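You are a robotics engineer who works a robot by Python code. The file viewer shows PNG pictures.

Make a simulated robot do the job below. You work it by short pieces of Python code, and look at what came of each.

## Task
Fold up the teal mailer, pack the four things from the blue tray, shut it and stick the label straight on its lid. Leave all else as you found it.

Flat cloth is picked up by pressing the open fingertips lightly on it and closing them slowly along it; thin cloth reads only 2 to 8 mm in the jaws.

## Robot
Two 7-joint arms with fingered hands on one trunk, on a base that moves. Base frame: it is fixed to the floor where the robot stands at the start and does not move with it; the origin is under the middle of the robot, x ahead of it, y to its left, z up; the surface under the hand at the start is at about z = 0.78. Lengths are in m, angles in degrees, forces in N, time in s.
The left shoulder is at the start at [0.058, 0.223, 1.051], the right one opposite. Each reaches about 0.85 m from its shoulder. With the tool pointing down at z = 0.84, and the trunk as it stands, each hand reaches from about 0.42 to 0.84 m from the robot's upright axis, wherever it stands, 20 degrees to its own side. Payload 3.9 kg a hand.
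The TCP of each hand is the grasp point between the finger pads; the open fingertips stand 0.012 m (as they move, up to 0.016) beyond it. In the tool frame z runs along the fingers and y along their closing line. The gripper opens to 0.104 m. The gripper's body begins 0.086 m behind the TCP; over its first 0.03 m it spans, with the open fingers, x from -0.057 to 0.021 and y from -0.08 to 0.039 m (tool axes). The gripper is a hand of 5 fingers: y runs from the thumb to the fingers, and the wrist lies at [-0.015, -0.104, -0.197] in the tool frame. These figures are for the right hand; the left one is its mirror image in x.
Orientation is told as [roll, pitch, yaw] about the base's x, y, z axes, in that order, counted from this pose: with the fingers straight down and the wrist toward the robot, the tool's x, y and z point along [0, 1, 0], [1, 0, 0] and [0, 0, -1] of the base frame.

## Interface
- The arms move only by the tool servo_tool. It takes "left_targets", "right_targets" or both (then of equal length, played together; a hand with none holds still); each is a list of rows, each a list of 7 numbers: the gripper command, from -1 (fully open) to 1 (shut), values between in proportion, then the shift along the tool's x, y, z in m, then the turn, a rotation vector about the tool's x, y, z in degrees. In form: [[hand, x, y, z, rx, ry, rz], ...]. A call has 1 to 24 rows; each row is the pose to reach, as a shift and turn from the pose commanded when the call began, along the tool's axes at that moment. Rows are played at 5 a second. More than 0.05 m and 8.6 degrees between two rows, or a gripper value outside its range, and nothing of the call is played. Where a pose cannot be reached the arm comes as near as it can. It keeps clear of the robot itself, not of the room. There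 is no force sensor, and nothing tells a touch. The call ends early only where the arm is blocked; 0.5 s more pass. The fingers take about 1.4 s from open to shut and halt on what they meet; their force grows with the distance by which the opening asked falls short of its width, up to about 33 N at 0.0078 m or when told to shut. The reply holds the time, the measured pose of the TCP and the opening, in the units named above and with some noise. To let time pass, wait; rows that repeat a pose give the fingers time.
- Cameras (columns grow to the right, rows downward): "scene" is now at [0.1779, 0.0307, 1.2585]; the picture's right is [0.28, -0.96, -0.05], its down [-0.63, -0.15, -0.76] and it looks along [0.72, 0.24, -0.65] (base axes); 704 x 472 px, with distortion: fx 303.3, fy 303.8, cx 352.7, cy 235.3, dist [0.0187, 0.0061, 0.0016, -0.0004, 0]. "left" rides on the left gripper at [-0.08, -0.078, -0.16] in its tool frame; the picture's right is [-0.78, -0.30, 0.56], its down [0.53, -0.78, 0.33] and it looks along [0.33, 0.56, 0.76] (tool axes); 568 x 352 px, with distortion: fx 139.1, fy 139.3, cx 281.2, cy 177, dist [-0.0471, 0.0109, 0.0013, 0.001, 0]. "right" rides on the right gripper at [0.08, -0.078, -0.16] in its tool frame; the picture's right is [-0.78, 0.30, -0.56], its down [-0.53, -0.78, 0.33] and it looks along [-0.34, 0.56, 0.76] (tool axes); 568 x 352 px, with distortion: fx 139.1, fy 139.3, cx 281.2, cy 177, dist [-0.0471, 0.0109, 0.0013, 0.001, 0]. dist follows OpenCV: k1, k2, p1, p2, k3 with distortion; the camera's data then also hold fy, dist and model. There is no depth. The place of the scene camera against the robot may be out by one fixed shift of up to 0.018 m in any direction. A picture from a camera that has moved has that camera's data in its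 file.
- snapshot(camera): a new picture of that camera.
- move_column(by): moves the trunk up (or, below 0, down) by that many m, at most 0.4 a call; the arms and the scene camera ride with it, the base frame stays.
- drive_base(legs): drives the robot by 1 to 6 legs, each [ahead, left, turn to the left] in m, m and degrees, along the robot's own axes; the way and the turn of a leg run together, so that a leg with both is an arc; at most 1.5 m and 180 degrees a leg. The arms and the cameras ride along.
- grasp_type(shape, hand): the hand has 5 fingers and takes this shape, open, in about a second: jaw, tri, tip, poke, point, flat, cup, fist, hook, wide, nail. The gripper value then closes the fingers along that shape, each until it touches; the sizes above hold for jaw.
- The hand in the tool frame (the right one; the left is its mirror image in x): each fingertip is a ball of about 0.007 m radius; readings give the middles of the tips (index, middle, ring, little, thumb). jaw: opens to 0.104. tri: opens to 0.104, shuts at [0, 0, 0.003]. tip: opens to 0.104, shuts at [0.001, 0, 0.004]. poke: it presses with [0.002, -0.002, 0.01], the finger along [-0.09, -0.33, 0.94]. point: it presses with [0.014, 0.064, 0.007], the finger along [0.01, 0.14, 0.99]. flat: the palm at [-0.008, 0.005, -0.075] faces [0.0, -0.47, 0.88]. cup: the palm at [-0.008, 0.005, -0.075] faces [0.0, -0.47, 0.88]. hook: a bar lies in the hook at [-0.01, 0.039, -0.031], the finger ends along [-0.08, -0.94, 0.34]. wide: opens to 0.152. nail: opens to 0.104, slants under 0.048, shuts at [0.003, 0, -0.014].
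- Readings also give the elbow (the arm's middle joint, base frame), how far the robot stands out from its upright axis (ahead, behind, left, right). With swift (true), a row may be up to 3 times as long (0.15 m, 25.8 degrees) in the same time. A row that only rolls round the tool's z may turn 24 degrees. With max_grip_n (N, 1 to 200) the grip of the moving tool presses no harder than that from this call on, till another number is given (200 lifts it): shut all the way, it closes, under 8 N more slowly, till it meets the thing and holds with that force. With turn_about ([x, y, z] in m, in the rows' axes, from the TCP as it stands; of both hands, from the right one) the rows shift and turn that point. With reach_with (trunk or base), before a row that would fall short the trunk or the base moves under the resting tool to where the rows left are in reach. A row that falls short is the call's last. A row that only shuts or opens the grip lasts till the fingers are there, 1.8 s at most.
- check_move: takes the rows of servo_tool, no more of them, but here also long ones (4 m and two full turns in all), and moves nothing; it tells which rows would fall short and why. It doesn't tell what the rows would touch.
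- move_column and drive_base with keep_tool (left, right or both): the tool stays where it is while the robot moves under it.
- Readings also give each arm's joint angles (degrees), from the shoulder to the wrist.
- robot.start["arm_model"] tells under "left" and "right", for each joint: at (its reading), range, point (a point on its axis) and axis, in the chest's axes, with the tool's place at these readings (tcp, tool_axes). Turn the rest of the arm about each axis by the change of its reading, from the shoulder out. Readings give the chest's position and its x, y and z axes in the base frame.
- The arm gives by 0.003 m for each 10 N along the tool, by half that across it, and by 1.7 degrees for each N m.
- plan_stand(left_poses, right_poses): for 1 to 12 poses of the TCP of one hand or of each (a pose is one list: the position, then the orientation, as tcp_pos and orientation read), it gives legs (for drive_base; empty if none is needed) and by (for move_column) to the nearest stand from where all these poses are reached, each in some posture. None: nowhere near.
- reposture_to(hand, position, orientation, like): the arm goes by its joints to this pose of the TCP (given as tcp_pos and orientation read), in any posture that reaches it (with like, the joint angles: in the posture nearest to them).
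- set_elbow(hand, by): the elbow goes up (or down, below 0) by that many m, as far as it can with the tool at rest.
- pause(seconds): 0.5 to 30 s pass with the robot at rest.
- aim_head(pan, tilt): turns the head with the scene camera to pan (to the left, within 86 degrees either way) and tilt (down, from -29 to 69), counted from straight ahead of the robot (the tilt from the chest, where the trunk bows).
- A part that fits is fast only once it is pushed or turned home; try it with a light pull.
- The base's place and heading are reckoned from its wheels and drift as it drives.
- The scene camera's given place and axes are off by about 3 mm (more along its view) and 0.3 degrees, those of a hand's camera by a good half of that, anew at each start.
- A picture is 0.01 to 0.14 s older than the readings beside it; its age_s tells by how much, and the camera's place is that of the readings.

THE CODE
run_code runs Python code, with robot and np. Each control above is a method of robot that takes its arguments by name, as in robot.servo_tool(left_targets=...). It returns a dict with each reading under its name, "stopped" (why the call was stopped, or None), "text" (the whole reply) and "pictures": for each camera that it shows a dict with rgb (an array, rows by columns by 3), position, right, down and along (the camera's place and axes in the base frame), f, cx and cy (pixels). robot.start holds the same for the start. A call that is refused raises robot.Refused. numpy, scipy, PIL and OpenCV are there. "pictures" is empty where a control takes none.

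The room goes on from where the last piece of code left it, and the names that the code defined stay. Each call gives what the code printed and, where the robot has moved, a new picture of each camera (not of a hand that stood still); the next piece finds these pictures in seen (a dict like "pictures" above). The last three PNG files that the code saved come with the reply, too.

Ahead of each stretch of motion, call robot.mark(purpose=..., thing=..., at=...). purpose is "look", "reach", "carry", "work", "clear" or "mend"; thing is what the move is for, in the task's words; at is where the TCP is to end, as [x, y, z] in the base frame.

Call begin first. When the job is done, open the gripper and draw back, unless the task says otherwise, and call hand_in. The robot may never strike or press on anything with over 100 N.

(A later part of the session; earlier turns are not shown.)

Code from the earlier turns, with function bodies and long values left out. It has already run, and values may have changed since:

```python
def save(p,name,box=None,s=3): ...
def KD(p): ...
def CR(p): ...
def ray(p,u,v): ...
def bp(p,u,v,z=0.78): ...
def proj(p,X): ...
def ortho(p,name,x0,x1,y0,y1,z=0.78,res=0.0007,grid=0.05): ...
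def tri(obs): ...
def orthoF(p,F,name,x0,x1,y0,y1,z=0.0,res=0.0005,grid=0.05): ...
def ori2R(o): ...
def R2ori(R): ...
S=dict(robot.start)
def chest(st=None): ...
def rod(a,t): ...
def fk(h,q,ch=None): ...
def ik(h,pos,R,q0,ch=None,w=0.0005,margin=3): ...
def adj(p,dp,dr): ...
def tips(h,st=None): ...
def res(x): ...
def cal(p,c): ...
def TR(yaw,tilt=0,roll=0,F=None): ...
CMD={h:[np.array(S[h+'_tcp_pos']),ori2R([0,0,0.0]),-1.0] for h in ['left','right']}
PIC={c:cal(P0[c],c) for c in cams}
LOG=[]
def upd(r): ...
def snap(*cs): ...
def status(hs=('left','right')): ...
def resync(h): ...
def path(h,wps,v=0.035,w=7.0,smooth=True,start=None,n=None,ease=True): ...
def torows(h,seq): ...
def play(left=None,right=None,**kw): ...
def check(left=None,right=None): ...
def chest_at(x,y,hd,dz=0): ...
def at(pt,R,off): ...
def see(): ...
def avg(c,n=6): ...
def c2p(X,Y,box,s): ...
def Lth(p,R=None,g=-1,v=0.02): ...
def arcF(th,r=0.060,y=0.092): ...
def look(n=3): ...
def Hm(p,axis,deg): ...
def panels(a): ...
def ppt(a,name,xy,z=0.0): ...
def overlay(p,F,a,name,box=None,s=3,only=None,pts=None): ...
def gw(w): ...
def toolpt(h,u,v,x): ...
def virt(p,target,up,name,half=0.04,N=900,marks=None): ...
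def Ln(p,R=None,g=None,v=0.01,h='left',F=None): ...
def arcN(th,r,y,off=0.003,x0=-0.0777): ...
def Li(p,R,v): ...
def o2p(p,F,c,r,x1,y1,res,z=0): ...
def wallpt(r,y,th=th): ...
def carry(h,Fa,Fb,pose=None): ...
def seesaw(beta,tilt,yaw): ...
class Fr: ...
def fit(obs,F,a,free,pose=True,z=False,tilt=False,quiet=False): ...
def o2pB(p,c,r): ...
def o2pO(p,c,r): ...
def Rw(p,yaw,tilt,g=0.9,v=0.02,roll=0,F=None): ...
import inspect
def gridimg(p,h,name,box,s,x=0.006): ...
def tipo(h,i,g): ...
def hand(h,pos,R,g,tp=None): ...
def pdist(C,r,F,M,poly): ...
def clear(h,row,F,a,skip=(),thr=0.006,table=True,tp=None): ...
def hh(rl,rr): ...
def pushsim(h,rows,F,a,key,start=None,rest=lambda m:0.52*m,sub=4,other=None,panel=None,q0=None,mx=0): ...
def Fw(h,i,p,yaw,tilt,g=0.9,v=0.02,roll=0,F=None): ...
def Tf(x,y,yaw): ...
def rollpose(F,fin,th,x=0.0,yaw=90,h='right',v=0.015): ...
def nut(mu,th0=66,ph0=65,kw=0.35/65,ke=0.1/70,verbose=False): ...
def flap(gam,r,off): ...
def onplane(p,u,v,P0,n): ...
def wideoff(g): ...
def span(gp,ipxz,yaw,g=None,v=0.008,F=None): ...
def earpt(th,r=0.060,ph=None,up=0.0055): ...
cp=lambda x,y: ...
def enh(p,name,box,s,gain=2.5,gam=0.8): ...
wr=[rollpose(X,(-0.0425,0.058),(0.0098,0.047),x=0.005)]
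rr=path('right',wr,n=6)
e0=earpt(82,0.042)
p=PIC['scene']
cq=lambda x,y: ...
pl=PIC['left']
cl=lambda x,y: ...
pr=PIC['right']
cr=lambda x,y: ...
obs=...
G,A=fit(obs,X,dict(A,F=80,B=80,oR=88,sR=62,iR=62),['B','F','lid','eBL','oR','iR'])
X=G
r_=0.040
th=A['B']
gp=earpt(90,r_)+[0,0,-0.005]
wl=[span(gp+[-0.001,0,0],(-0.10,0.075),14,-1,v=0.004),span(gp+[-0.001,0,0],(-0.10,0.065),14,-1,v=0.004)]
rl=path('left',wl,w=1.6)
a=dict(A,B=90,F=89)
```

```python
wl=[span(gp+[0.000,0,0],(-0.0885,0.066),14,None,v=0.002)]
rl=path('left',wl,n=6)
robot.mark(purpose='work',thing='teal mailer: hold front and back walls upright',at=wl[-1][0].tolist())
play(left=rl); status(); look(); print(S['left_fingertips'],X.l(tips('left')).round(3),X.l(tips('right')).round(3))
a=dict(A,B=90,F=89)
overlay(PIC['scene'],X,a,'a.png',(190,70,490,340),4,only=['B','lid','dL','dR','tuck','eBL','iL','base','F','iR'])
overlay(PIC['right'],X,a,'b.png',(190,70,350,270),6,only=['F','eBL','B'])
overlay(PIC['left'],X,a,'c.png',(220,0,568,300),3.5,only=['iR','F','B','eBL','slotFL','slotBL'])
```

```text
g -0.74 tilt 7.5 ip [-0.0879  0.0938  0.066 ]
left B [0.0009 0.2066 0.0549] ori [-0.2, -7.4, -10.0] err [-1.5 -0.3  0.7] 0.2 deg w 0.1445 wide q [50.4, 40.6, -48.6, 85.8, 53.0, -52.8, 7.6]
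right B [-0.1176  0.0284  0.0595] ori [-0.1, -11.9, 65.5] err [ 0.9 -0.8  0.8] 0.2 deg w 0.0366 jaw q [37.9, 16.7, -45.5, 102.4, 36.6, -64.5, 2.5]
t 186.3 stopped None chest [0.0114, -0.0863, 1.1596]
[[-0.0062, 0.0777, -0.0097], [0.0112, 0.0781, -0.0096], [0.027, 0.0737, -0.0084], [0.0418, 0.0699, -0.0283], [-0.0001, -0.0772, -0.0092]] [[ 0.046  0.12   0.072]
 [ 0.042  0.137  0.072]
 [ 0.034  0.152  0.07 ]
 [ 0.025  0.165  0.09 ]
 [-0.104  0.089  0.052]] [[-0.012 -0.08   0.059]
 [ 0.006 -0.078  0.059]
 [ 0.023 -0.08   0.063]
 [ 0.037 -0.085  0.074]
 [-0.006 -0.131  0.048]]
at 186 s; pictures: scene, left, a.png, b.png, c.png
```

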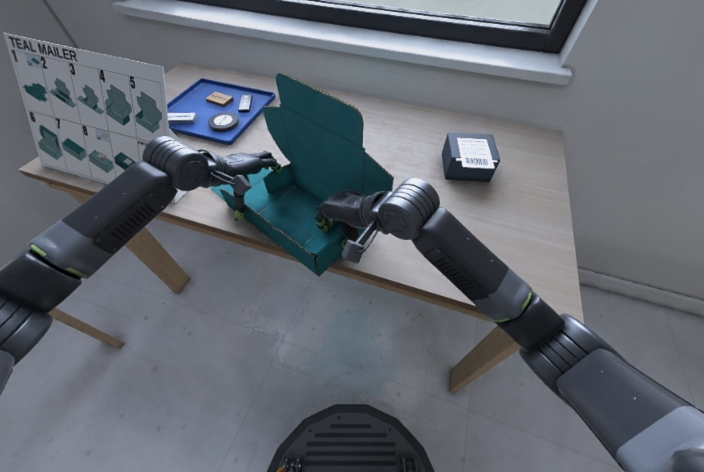

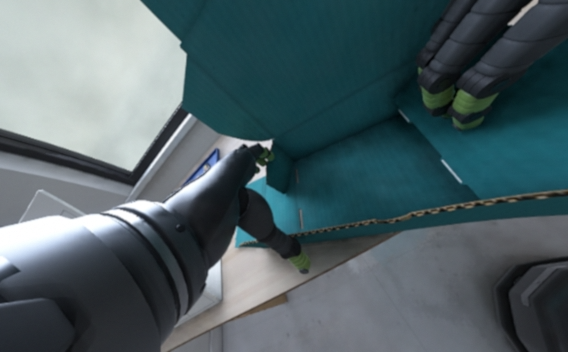

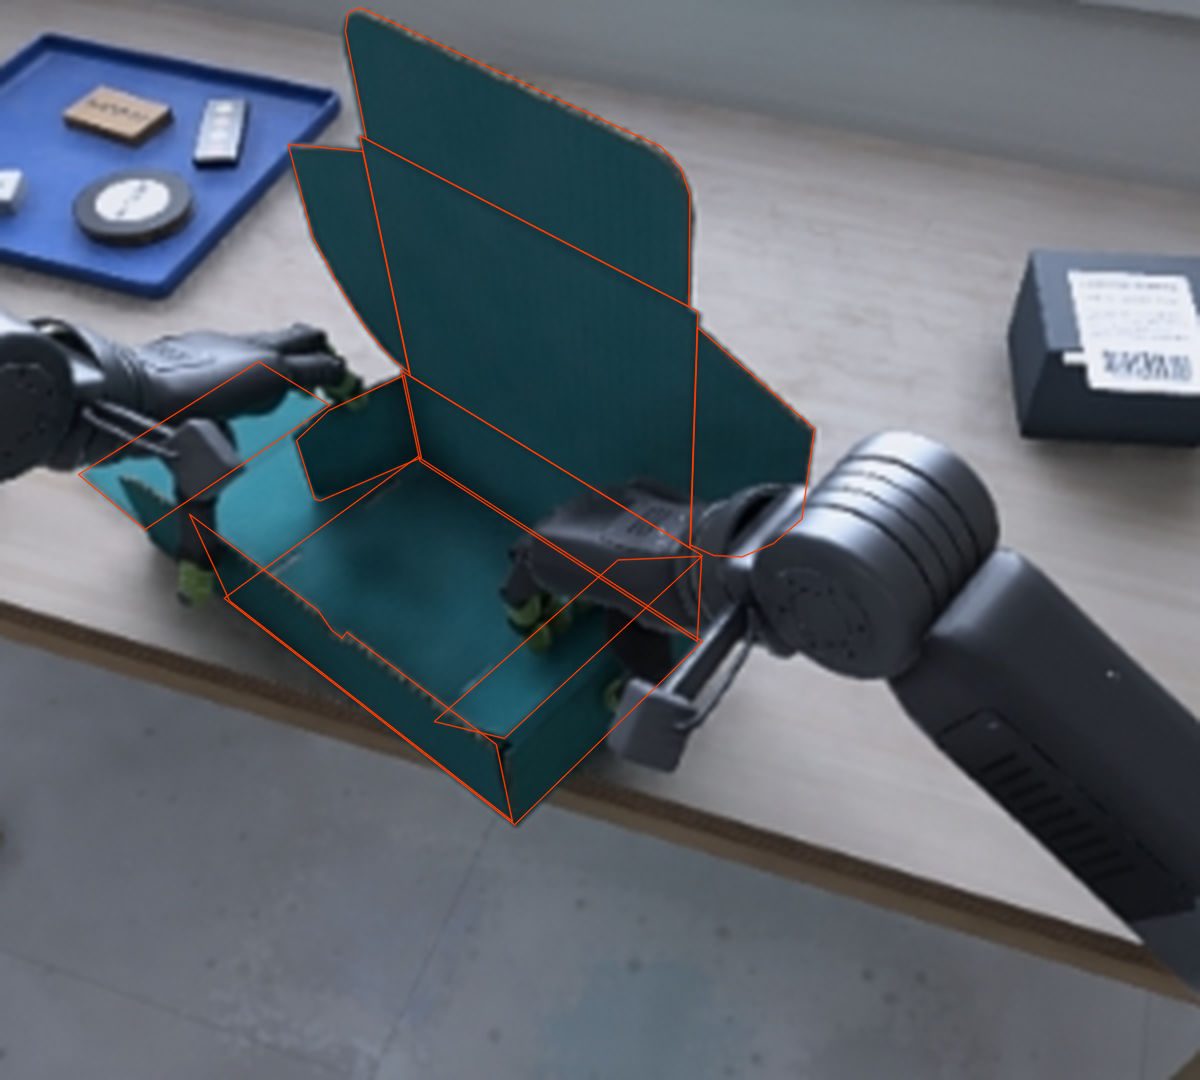

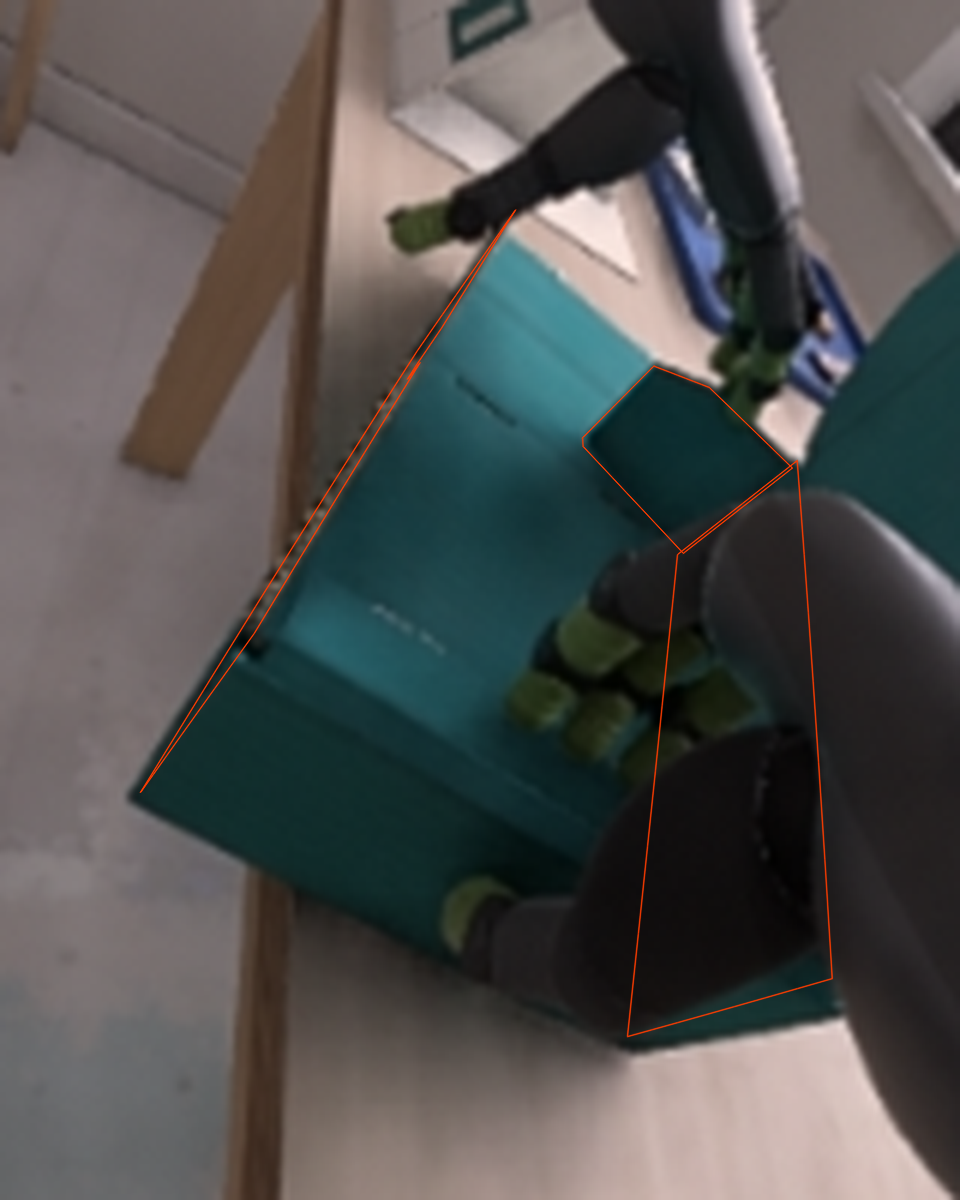

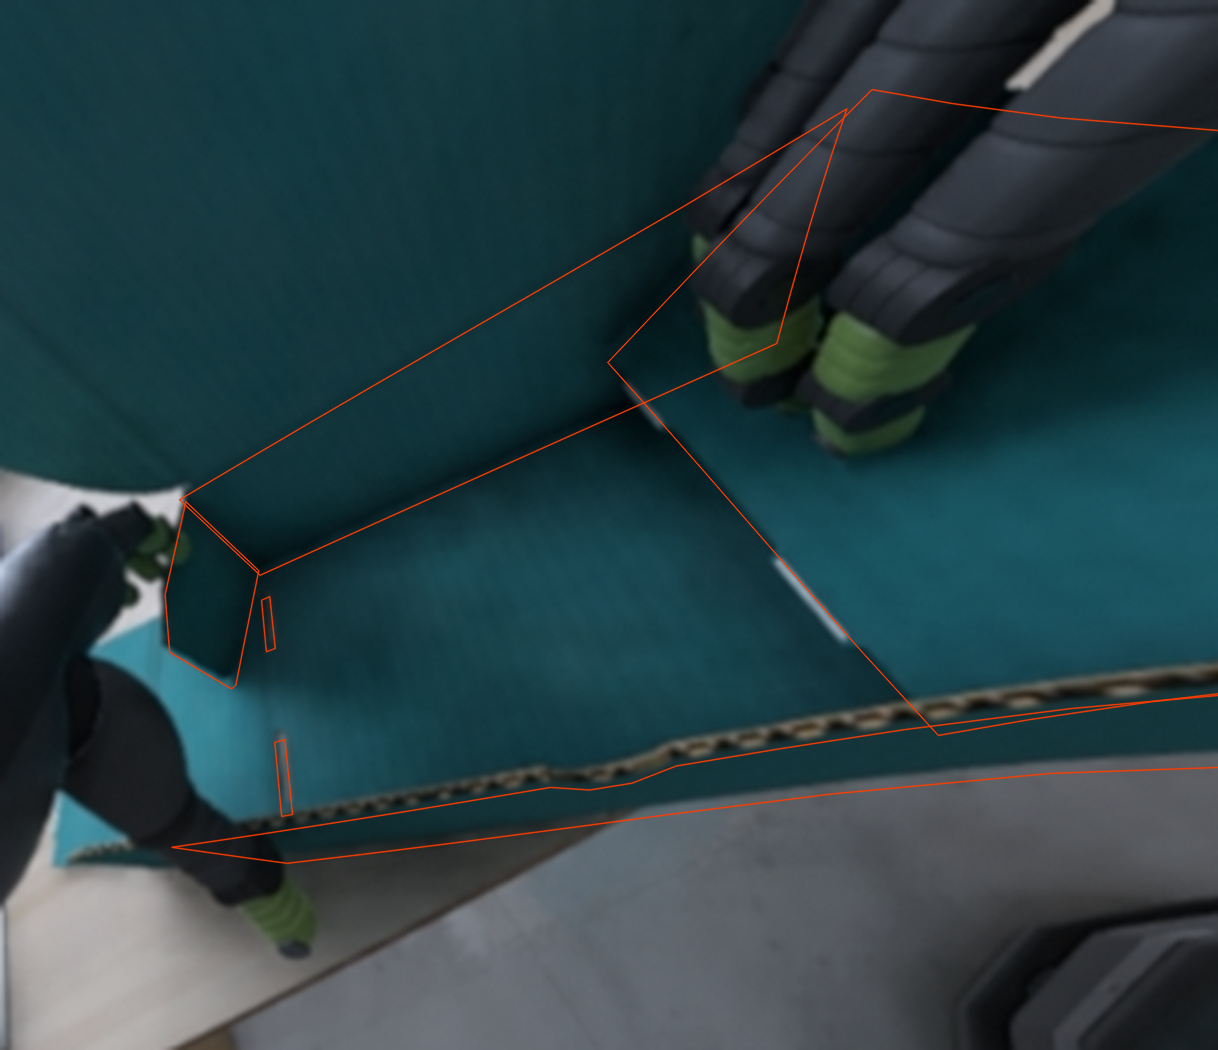

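```python
def err(h): return (np.array(S[h+'_tcp_pos'])-CMD[h][0])
def guarded(h,chunks,lim=0.007,**kw):
    for i,c in enumerate(chunks):
        r=play(**{h:path(h,c,w=3.5)},**kw); e=np.linalg.norm(err(h)); print(i,'err %.1f'%(e*1000),'w',S[h+'_width'],X.l(tips(h))[[1,4]].round(3).tolist())
        if e>lim or r['stopped']: print('guard'); return False
    return True
h='right'
w9=[rollpose(X,(-0.0405,0.047),(0.0098,0.04),x=0.005,v=0.005),rollpose(X,(-0.036,0.035),(0.0096,0.03),x=0.005,v=0.006),rollpose(X,(-0.027,0.024),(0.0095,0.021),x=0.005,v=0.006)]
robot.mark(purpose='work',thing='teal mailer: right inner wall',at=w9[-1][0].tolist())
ok=guarded(h,[w9[:1],w9[1:]]); status(); look(); print(S['right_fingertips'])
a=dict(A,B=90,F=89,oR=90,sR=84,iR=84)
overlay(PIC['scene'],X,a,'a.png',(190,70,490,340),4,only=['B','lid','dL','dR','tuck','eBL','iL','base','F','iR'])
save(PIC['right'],'b.png',(190,130,350,270),7)
overlay(PIC['left'],X,a,'c.png',(330,0,568,240),5,only=['iR','F','B','slotFR','slotBR'])
```

```text
0 err 2.5 w 0.0363 [[0.005, -0.08, 0.05], [-0.006, -0.13, 0.044]]
1 err 1.1 w 0.0204 [[0.005, -0.096, 0.027], [-0.006, -0.121, 0.027]]
left B [0.001  0.2076 0.0521] ori [-0.3, -7.2, -10.0] err [-1.7  0.7 -2.1] 0.4 deg w 0.135 wide q [50.3, 40.6, -48.7, 85.7, 53.0, -52.7, 7.5]
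right B [-0.1228  0.0238  0.0299] ori [0.0, -4.6, 65.9] err [-0.2  0.1  1.1] 0.1 deg w 0.0204 jaw q [39.4, 15.4, -47.8, 98.1, 37.1, -68.6, 2.0]
t 188.9 stopped None chest [0.0119, -0.0844, 1.1591]
[[0.0054, 0.015, 0.0033], [-0.0113, 0.0153, 0.0021], [-0.0274, 0.0159, 0.0005], [-0.042, 0.0172, -0.0122], [-0.0001, -0.0094, 0.0003]]
at 189 s; pictures: scene, right, left, a.png, b.png, c.png
```

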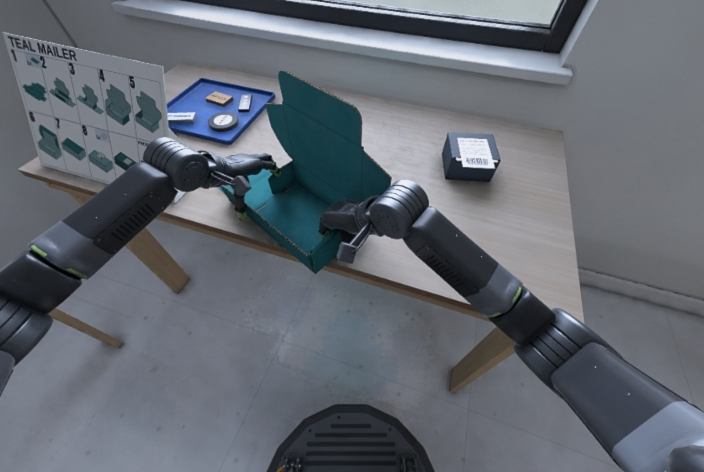

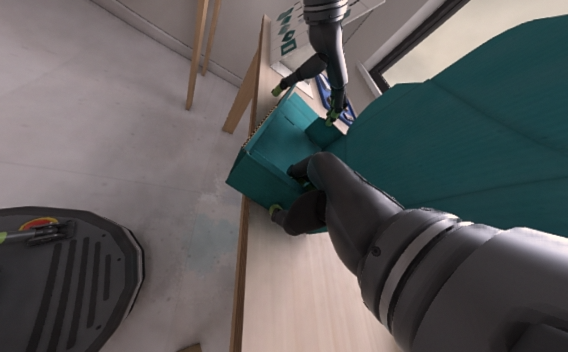

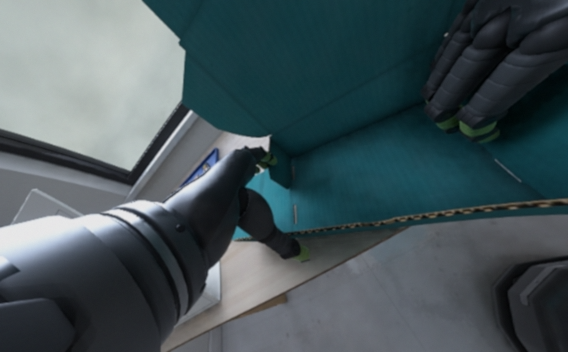

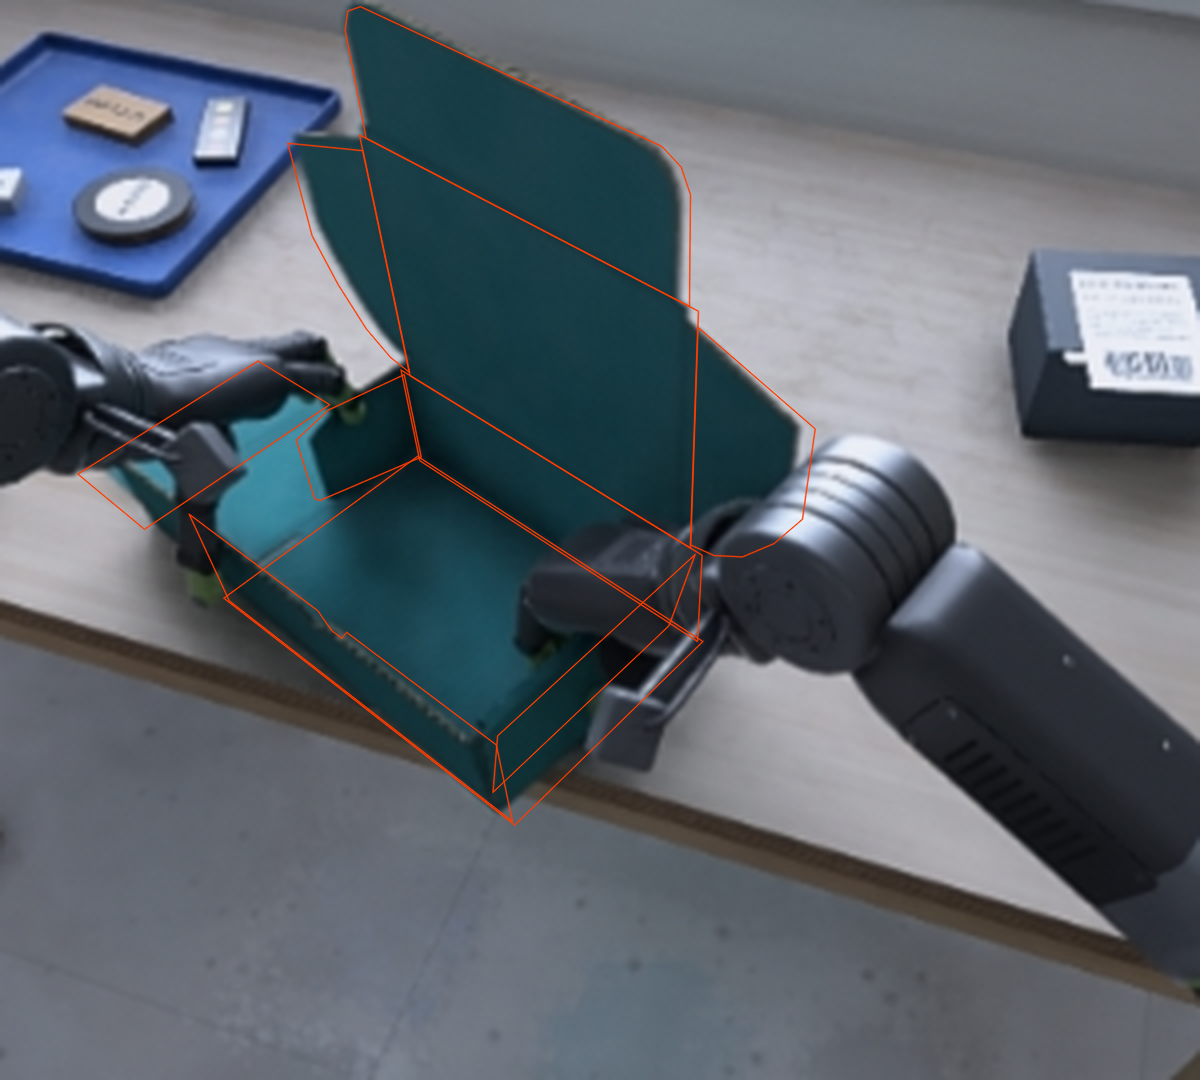

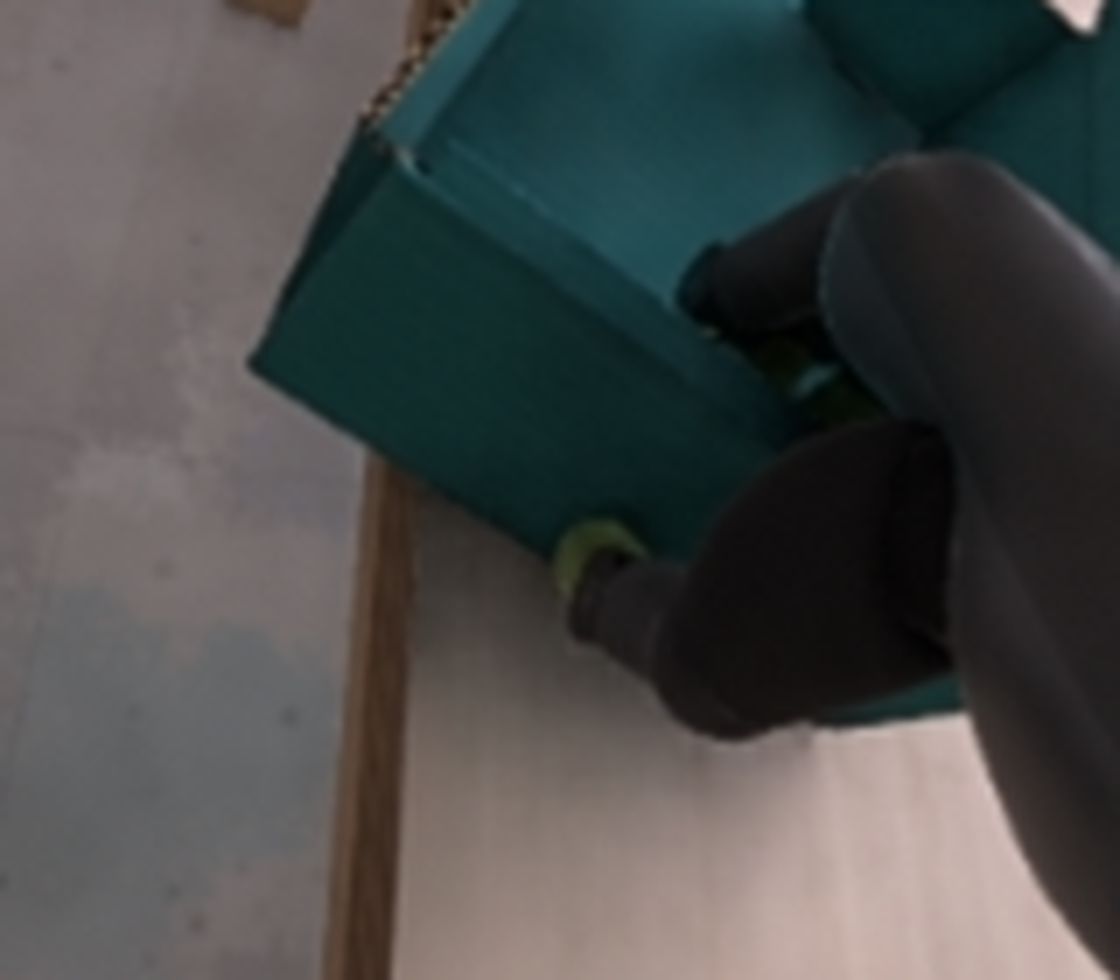

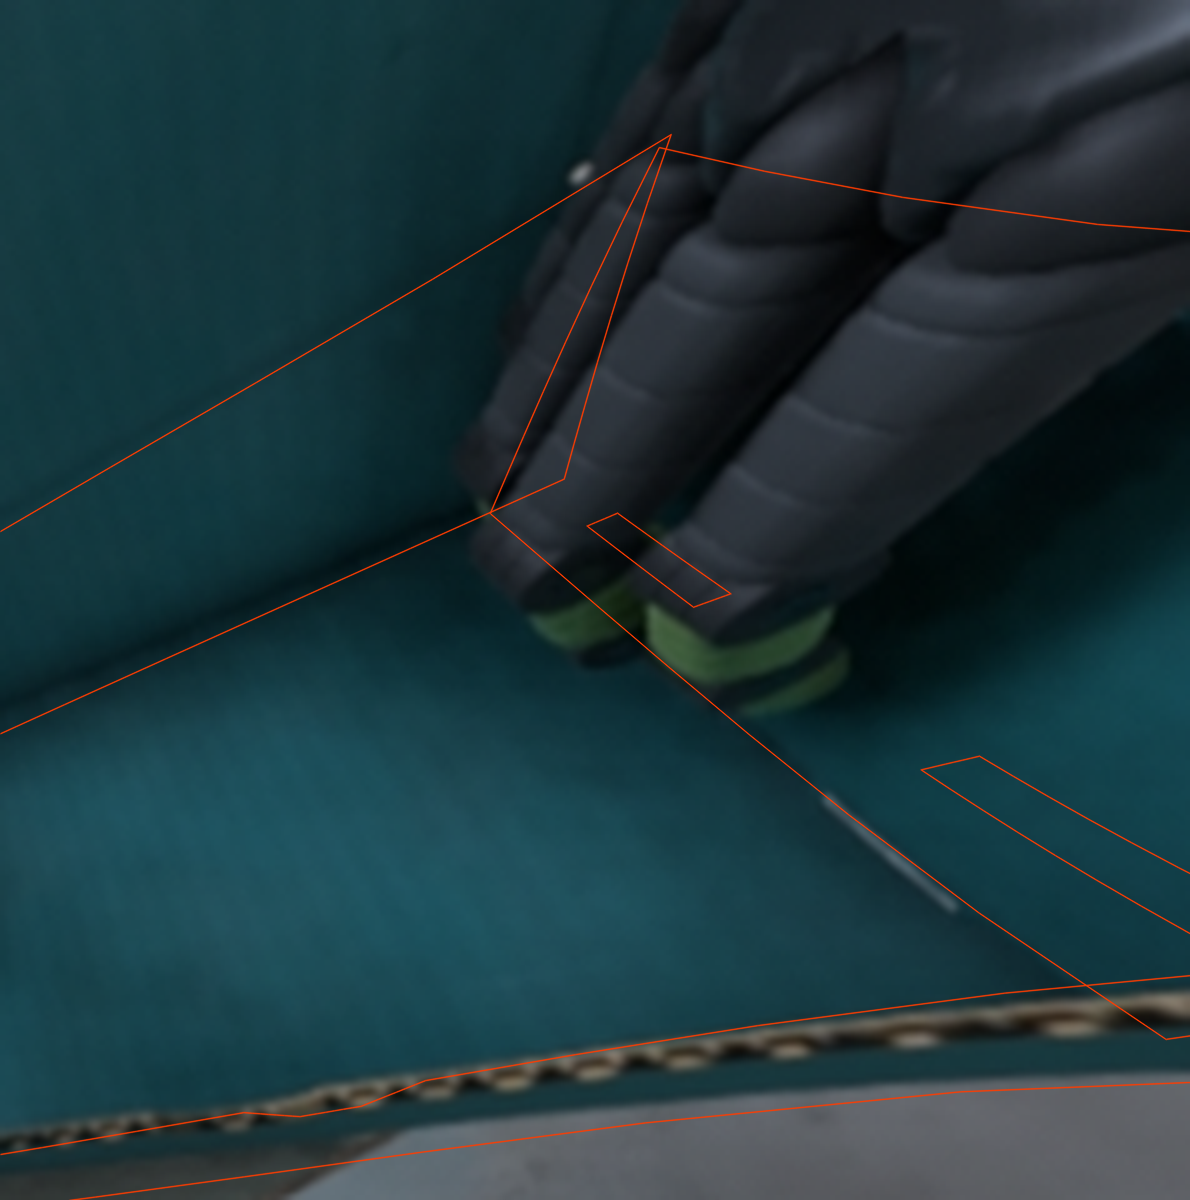

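```python
p=PIC['scene']; cq=lambda x,y:c2p(x,y,(190,70),4)
pl=PIC['left']; cl=lambda x,y:c2p(x,y,(330,0),5)
pr=PIC['right']; cr=lambda x,y:c2p(x,y,(190,130),7)
save(pl,'a.png',(230,120,350,260),8); enh(pl,'b.png',(470,130,568,215),12,2,0.8); enh(pr,'c.png',(220,130,300,200),14,2,0.8)
obs=[(p,cq(497,812),'base',(-0.079,-0.121,-0.003)),(p,cq(277,559),'base',(-0.042,0.114)),(pr,cr(247,364),'base',(-0.079,-0.121,-0.003)),(pr,cr(815,730),'base',(0.079,-0.121,-0.003)),(pl,(296.3,213.5),'base',(-0.042,0.114)),
(p,cq(798,426),'dR',(0.279,-0.175)),(p,cq(295,133),'dL',(0.279,0.175)),(pr,cr(364,121),'F',(-0.1545,-0.118,-0.003)),(pr,cr(398,165),'oR',(-0.079,-0.1955,-0.003))]
G,A=fit(obs,X,dict(A,F=85,B=89,oR=90,sR=88,iR=88),['B','F','oR'])
X=G; print(X.l(tips('left')).round(3),X.l(tips('right')).round(4))
for uv in (cl(826,797),cl(955,910)): print(X.l(bp(pl,*uv,X.o[2]+0.001)).round(4))
```

```text
pose [0.5372 0.1773 0.7823] T [0.0801 0.0825 0.    ] yaw -26.59 pitch 0.0 roll 0.0 {'B': 90.6, 'F': 85.9, 'oR': 90.0} res [1.0, 1.2, 1.1, -2.2, -0.4, 0.6, 0.2, -0.5, -1.1, 1.8, 0.4, 0.9, 0.4, -0.1, 0.3, -0.4, 0.2, 0.2]
[[ 0.03   0.113  0.065]
 [ 0.027  0.131  0.066]
 [ 0.023  0.146  0.066]
 [ 0.011  0.16   0.087]
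 [-0.105  0.079  0.045]] [[-0.0121 -0.1051  0.0255]
 [ 0.0046 -0.1042  0.0267]
 [ 0.0207 -0.103   0.0284]
 [ 0.0353 -0.1021  0.0411]
 [-0.0055 -0.1294  0.0265]]
[-0.0264 -0.1095  0.001 ]
[-0.051  -0.1092  0.001 ]
at 189 s; pictures: a.png, b.png, c.png
```

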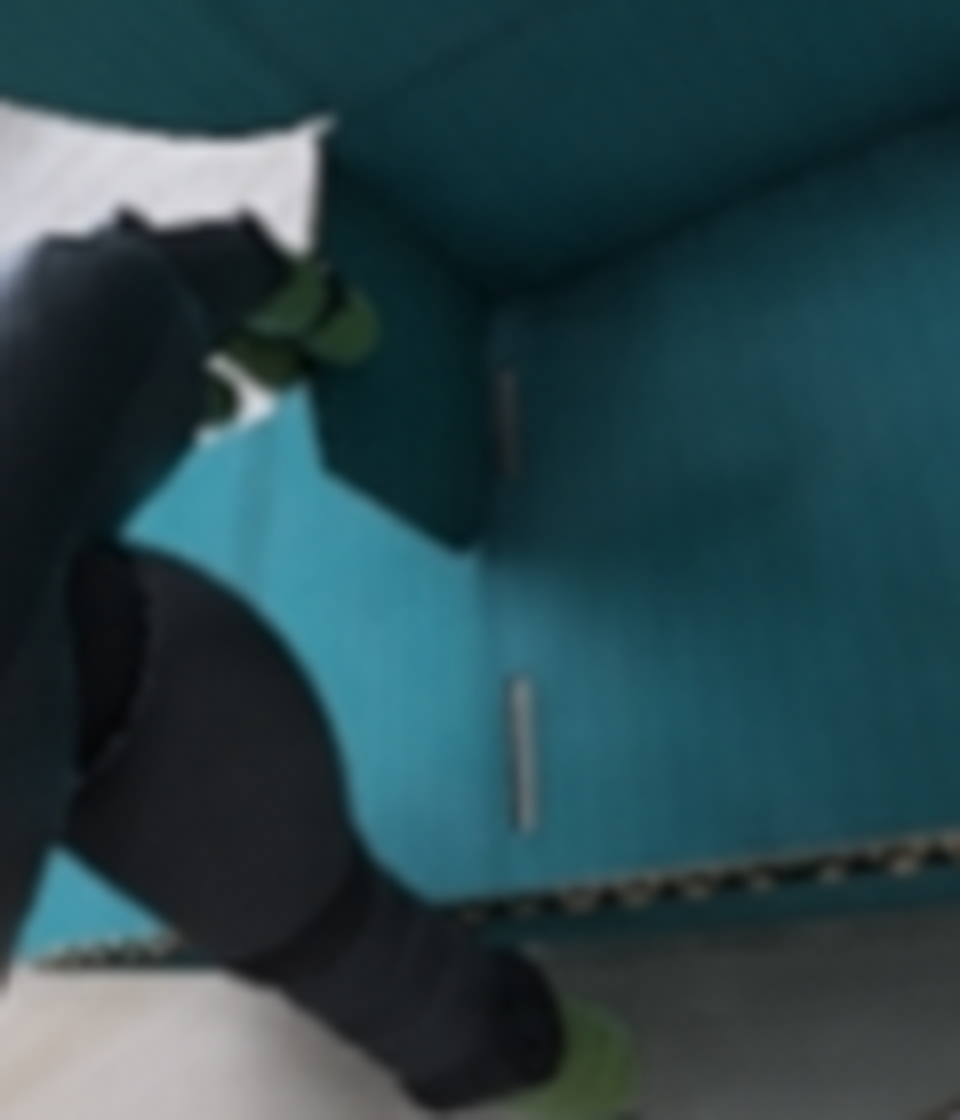

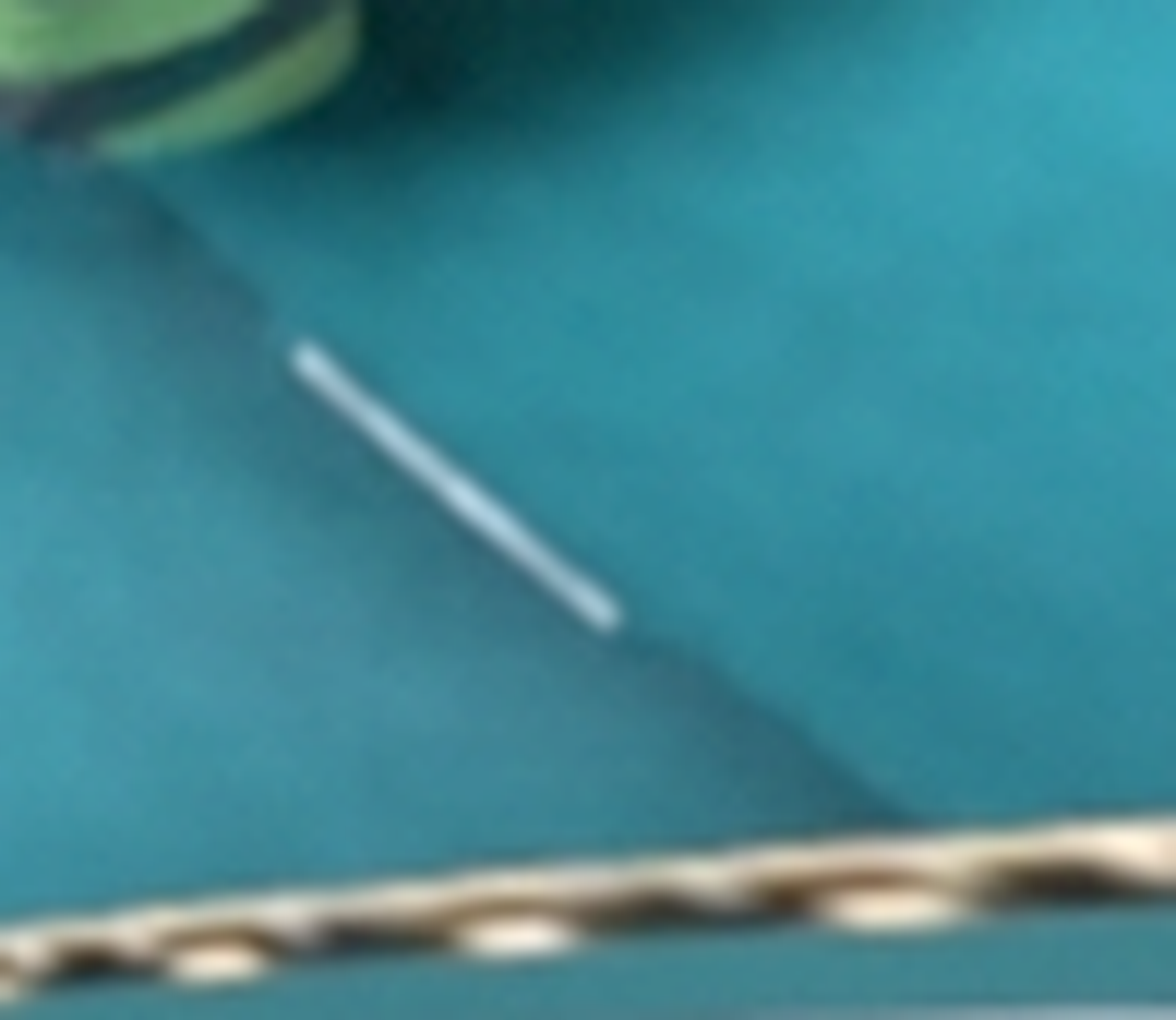

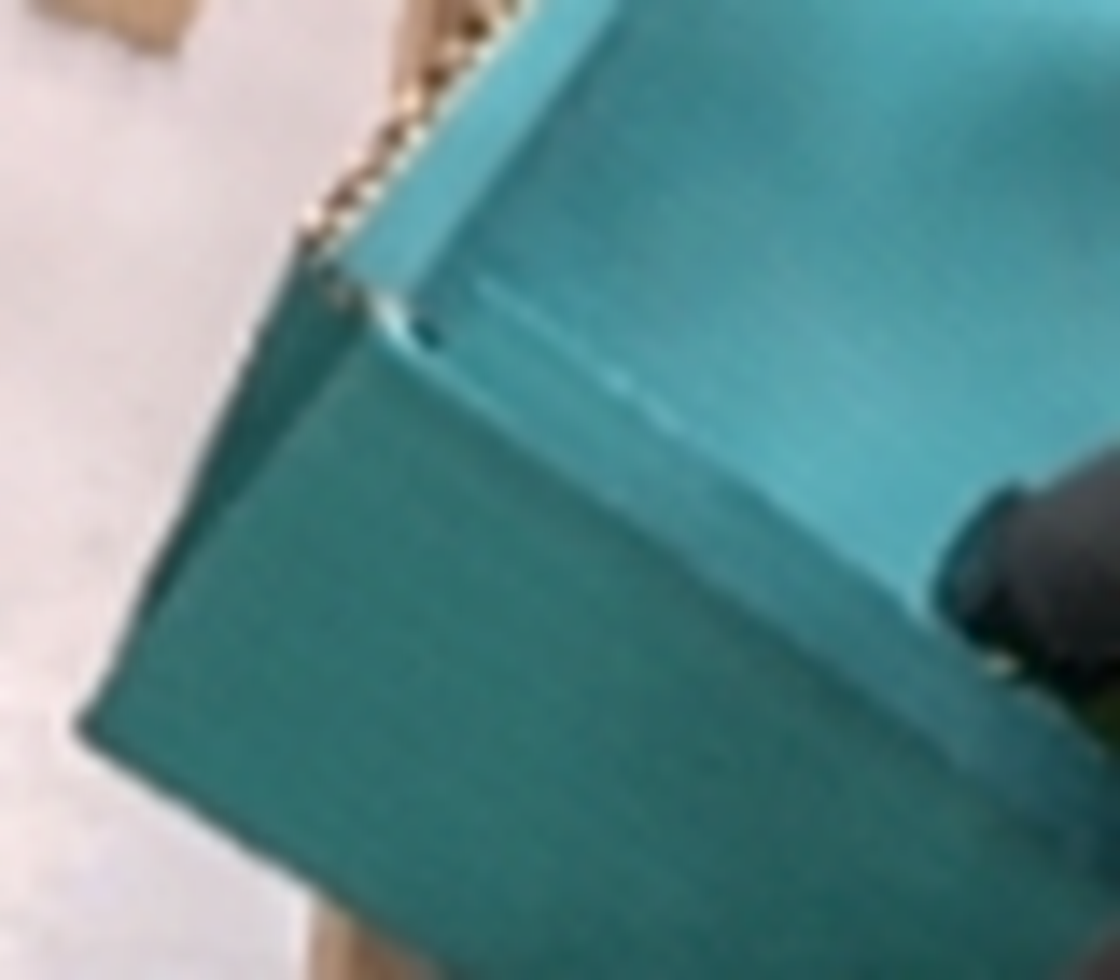

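```python
Lp=X.l(at(CMD['left'][0],CMD['left'][1],-wideoff(CMD['left'][2])[0])); Lip=X.l(at(CMD['left'][0],CMD['left'][1],-wideoff(CMD['left'][2])[1])); yl=R2ori(CMD['left'][1])[2]-X.yaw; print(Lp,Lip,yl)
wl=[span(Lp,(Lip[0]+0.005,Lip[2]),yl,None)]
R0=TR(90,3,0,X); print(X.l(CMD['right'][0]))
wr=[(X.w((-0.006,-0.1172,0.027)),R0,0.85,0.004),(X.w((-0.006,-0.1172,0.026)),R0,1,0.004)]
robot.mark(purpose='work',thing='teal mailer: right tabs into their slots',at=X.w((-0.006,-0.1172,0.018)).tolist())
play(left=path('left',wl,n=3),right=path('right',wr,n=5),max_grip_n=200); status(['right']); print(S['right_fingertips']); look(); P1=dict(PIC)
play(right=path('right',[(X.w((-0.006,-0.1172,0.017)),R0,1,0.003)],n=4)); status(); print(S['right_fingertips'],X.l(tips('right')).round(4)); look()
for t in LOG[-2:]: print([l for l in t.split('\n') if not l.split(':')[0] in S])
enh(P1['left'],'a.png',(470,130,568,215),12,2,0.8); enh(PIC['left'],'b.png',(470,130,568,215),12,2,0.8); enh(PIC['right'],'c.png',(220,130,300,200),14,2,0.8)
```

```text
[0.03089226 0.12212436 0.0683549 ] [-0.0963391   0.08174297  0.06599914] 16.442150698984904
g -0.60 tilt 9.5 ip [-0.0905  0.0836  0.066 ]
[-0.00576955 -0.12002731  0.02647862]
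right B [-0.1208  0.0259  0.0291] ori [0.0, -2.8, 63.2] err [0.  0.1 0.8] 63.3 deg w 0.0083 jaw q [40.0, 14.0, -48.2, 97.4, 34.5, -71.1, 5.3]
t 190.8 stopped None chest [0.0119, -0.0845, 1.1594]
[[0.005, 0.0129, 0.0047], [-0.0119, 0.0102, 0.003], [-0.0265, 0.009, -0.0008], [-0.0412, 0.0105, -0.0126], [0.0024, -0.0051, 0.0012]]
left B [0.005  0.2051 0.0549] ori [-0.2, -9.1, -10.3] err [-2.   0.1 -1.3] 63.3 deg w 0.1231 wide q [49.7, 40.5, -48.2, 85.4, 52.9, -50.6, 6.8]
right B [-0.1217  0.0264  0.0262] ori [-0.2, -3.4, 63.4] err [-1.   0.3  6.9] 63.5 deg w 0.0091 jaw q [39.6, 14.0, -48.3, 97.1, 34.1, -69.9, 5.0]
t 191.8 stopped None chest [0.0099, -0.085, 1.1593]
[[0.0026, 0.013, 0.0028], [-0.0119, 0.0102, 0.003], [-0.0265, 0.009, -0.0008], [-0.0412, 0.0105, -0.0126], [0.001, -0.0055, 0.0008]] [[-0.0199 -0.1137  0.022 ]
 [-0.0109 -0.102   0.0223]
 [-0.0031 -0.0898  0.0268]
 [ 0.0026 -0.077   0.0395]
 [-0.0026 -0.1207  0.0226]]
[]
[]
at 192 s; pictures: scene, right, left, a.png, b.png, c.png
```

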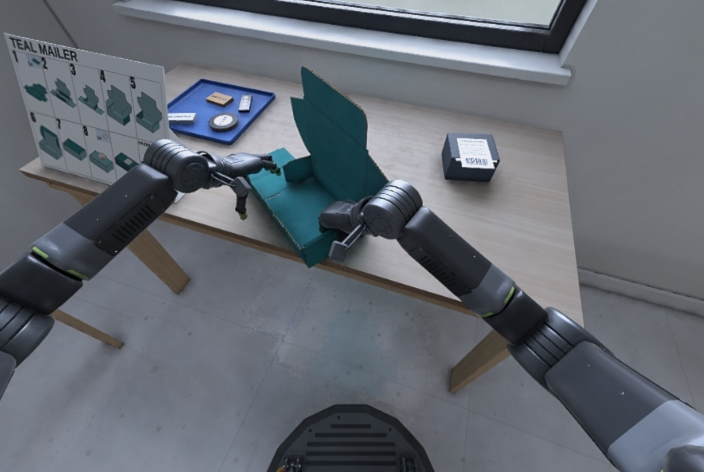

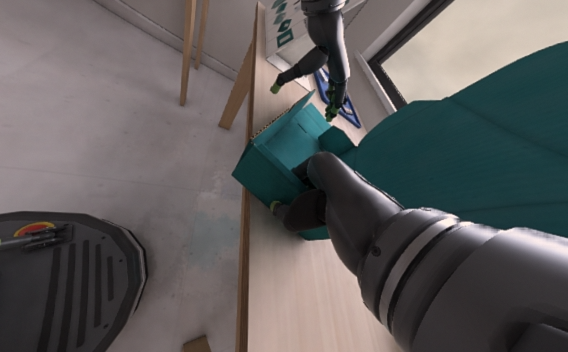

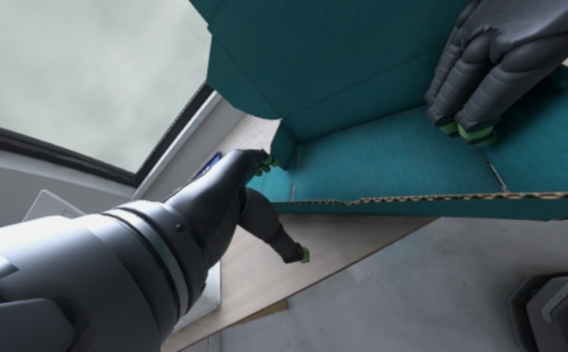

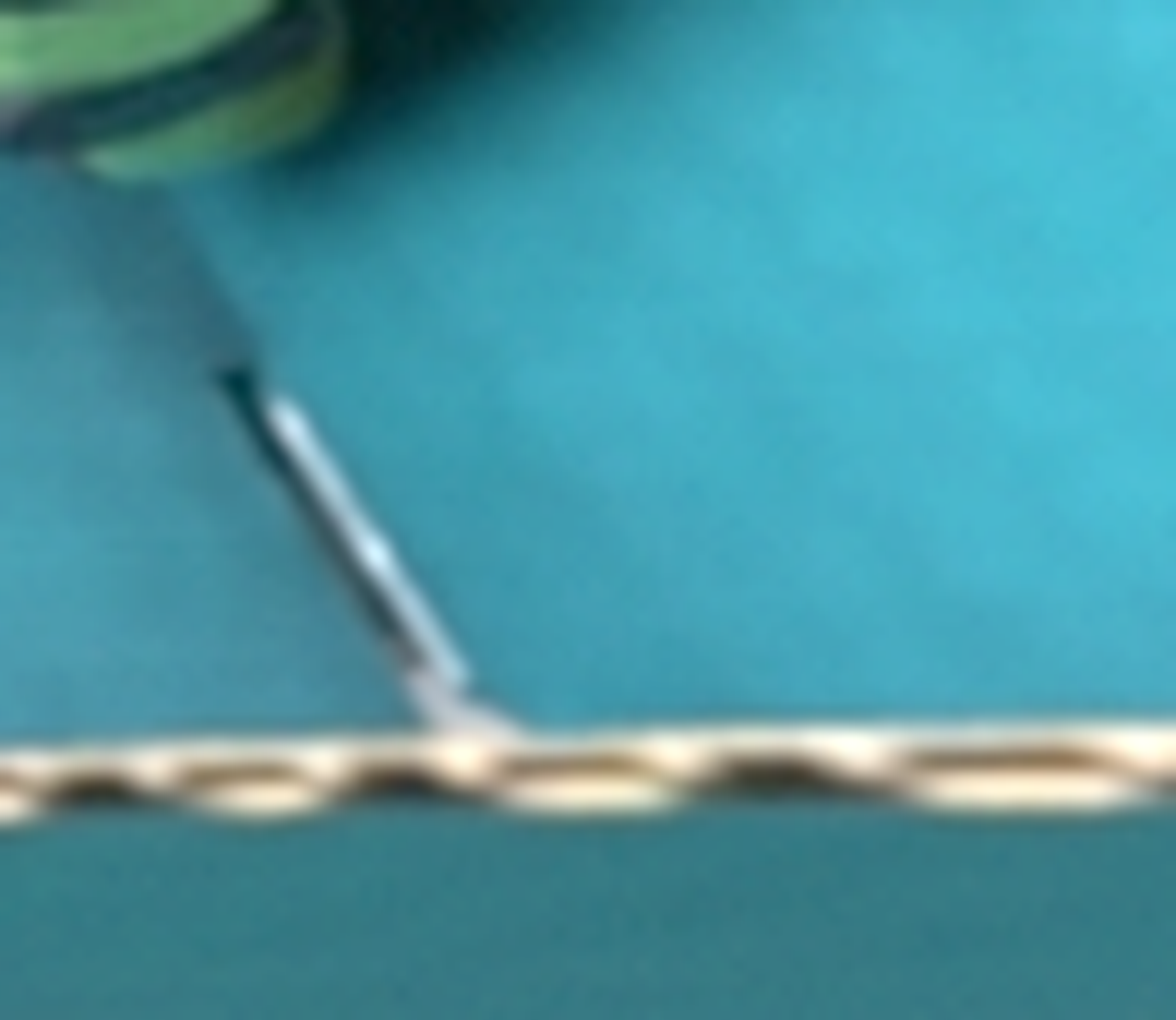

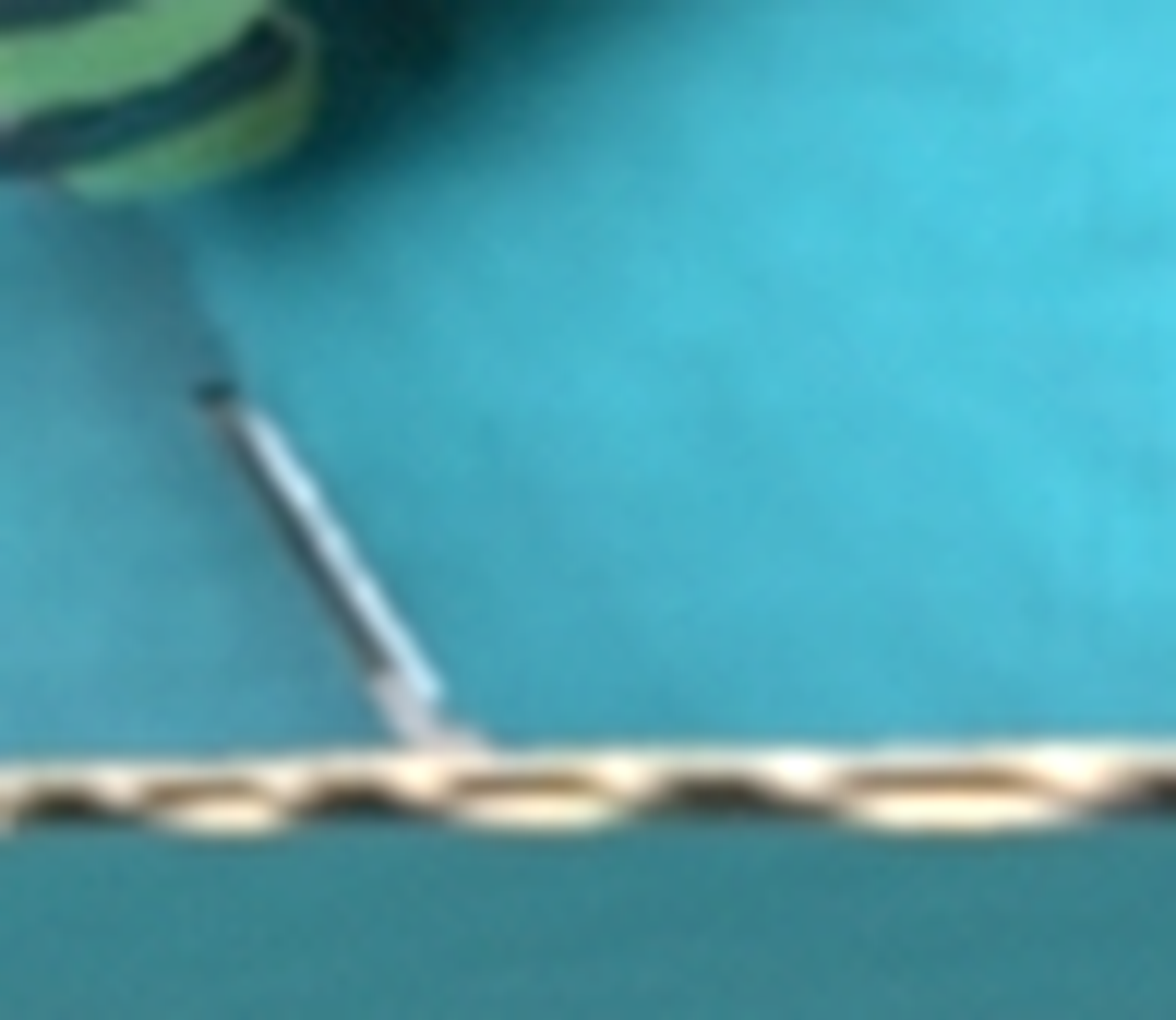

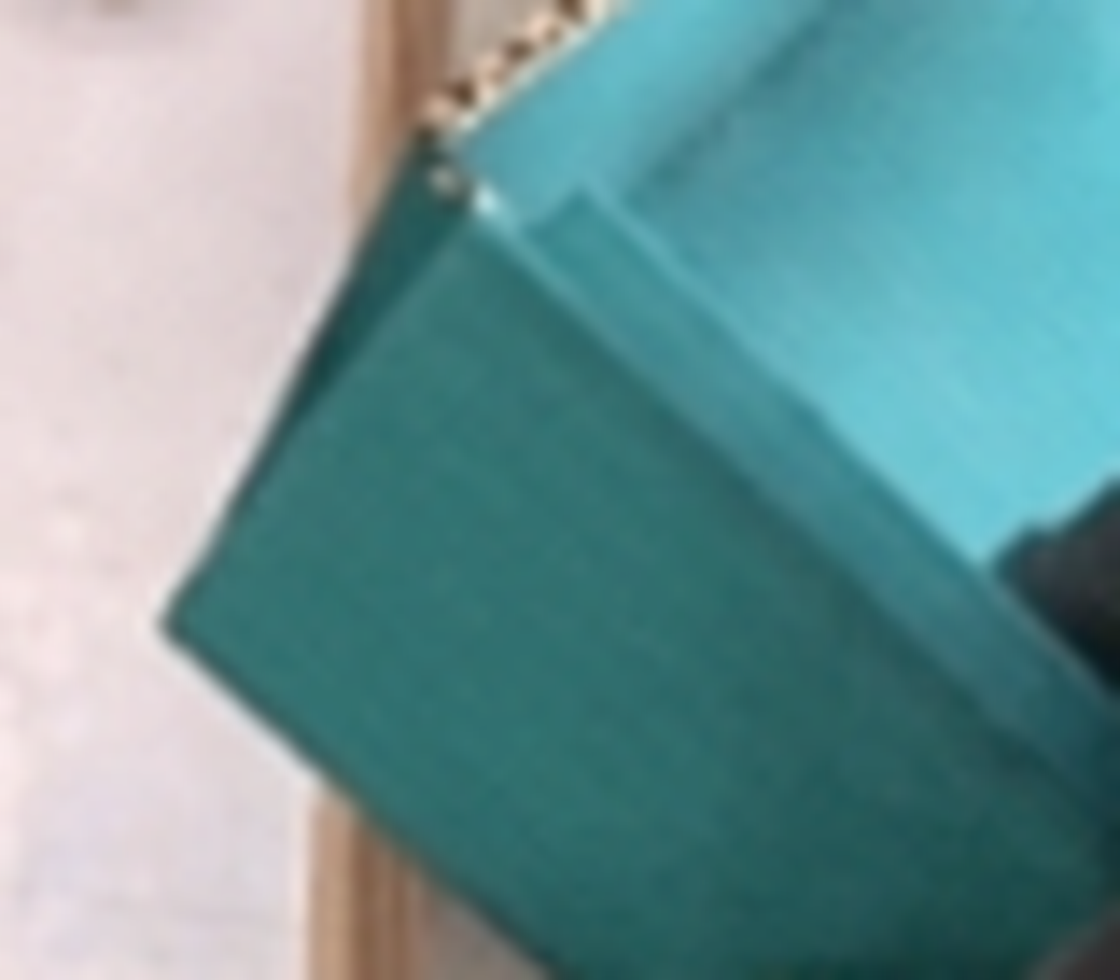

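```python
Rp=R0; R0=np.array([[0,1,0],[1,0,0],[0,0,-1.]])
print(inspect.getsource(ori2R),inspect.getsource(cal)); status(); look(6)
save(PIC['scene'],'a.png',(230,60,430,290),5); save(PIC['left'],'b.png',(240,80,568,240),4); save(PIC['right'],'c.png',(210,70,380,260),6)
```

```text
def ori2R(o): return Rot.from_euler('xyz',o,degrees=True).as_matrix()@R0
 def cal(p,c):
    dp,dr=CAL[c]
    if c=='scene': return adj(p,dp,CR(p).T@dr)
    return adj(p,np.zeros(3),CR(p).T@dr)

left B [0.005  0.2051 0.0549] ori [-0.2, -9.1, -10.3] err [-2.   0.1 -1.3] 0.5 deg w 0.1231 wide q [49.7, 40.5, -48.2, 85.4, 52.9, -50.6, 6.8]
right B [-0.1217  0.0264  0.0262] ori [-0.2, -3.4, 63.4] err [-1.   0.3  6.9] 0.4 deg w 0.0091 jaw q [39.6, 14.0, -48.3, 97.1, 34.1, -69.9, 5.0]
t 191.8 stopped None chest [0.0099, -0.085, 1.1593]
at 192 s; pictures: a.png, b.png, c.png
```

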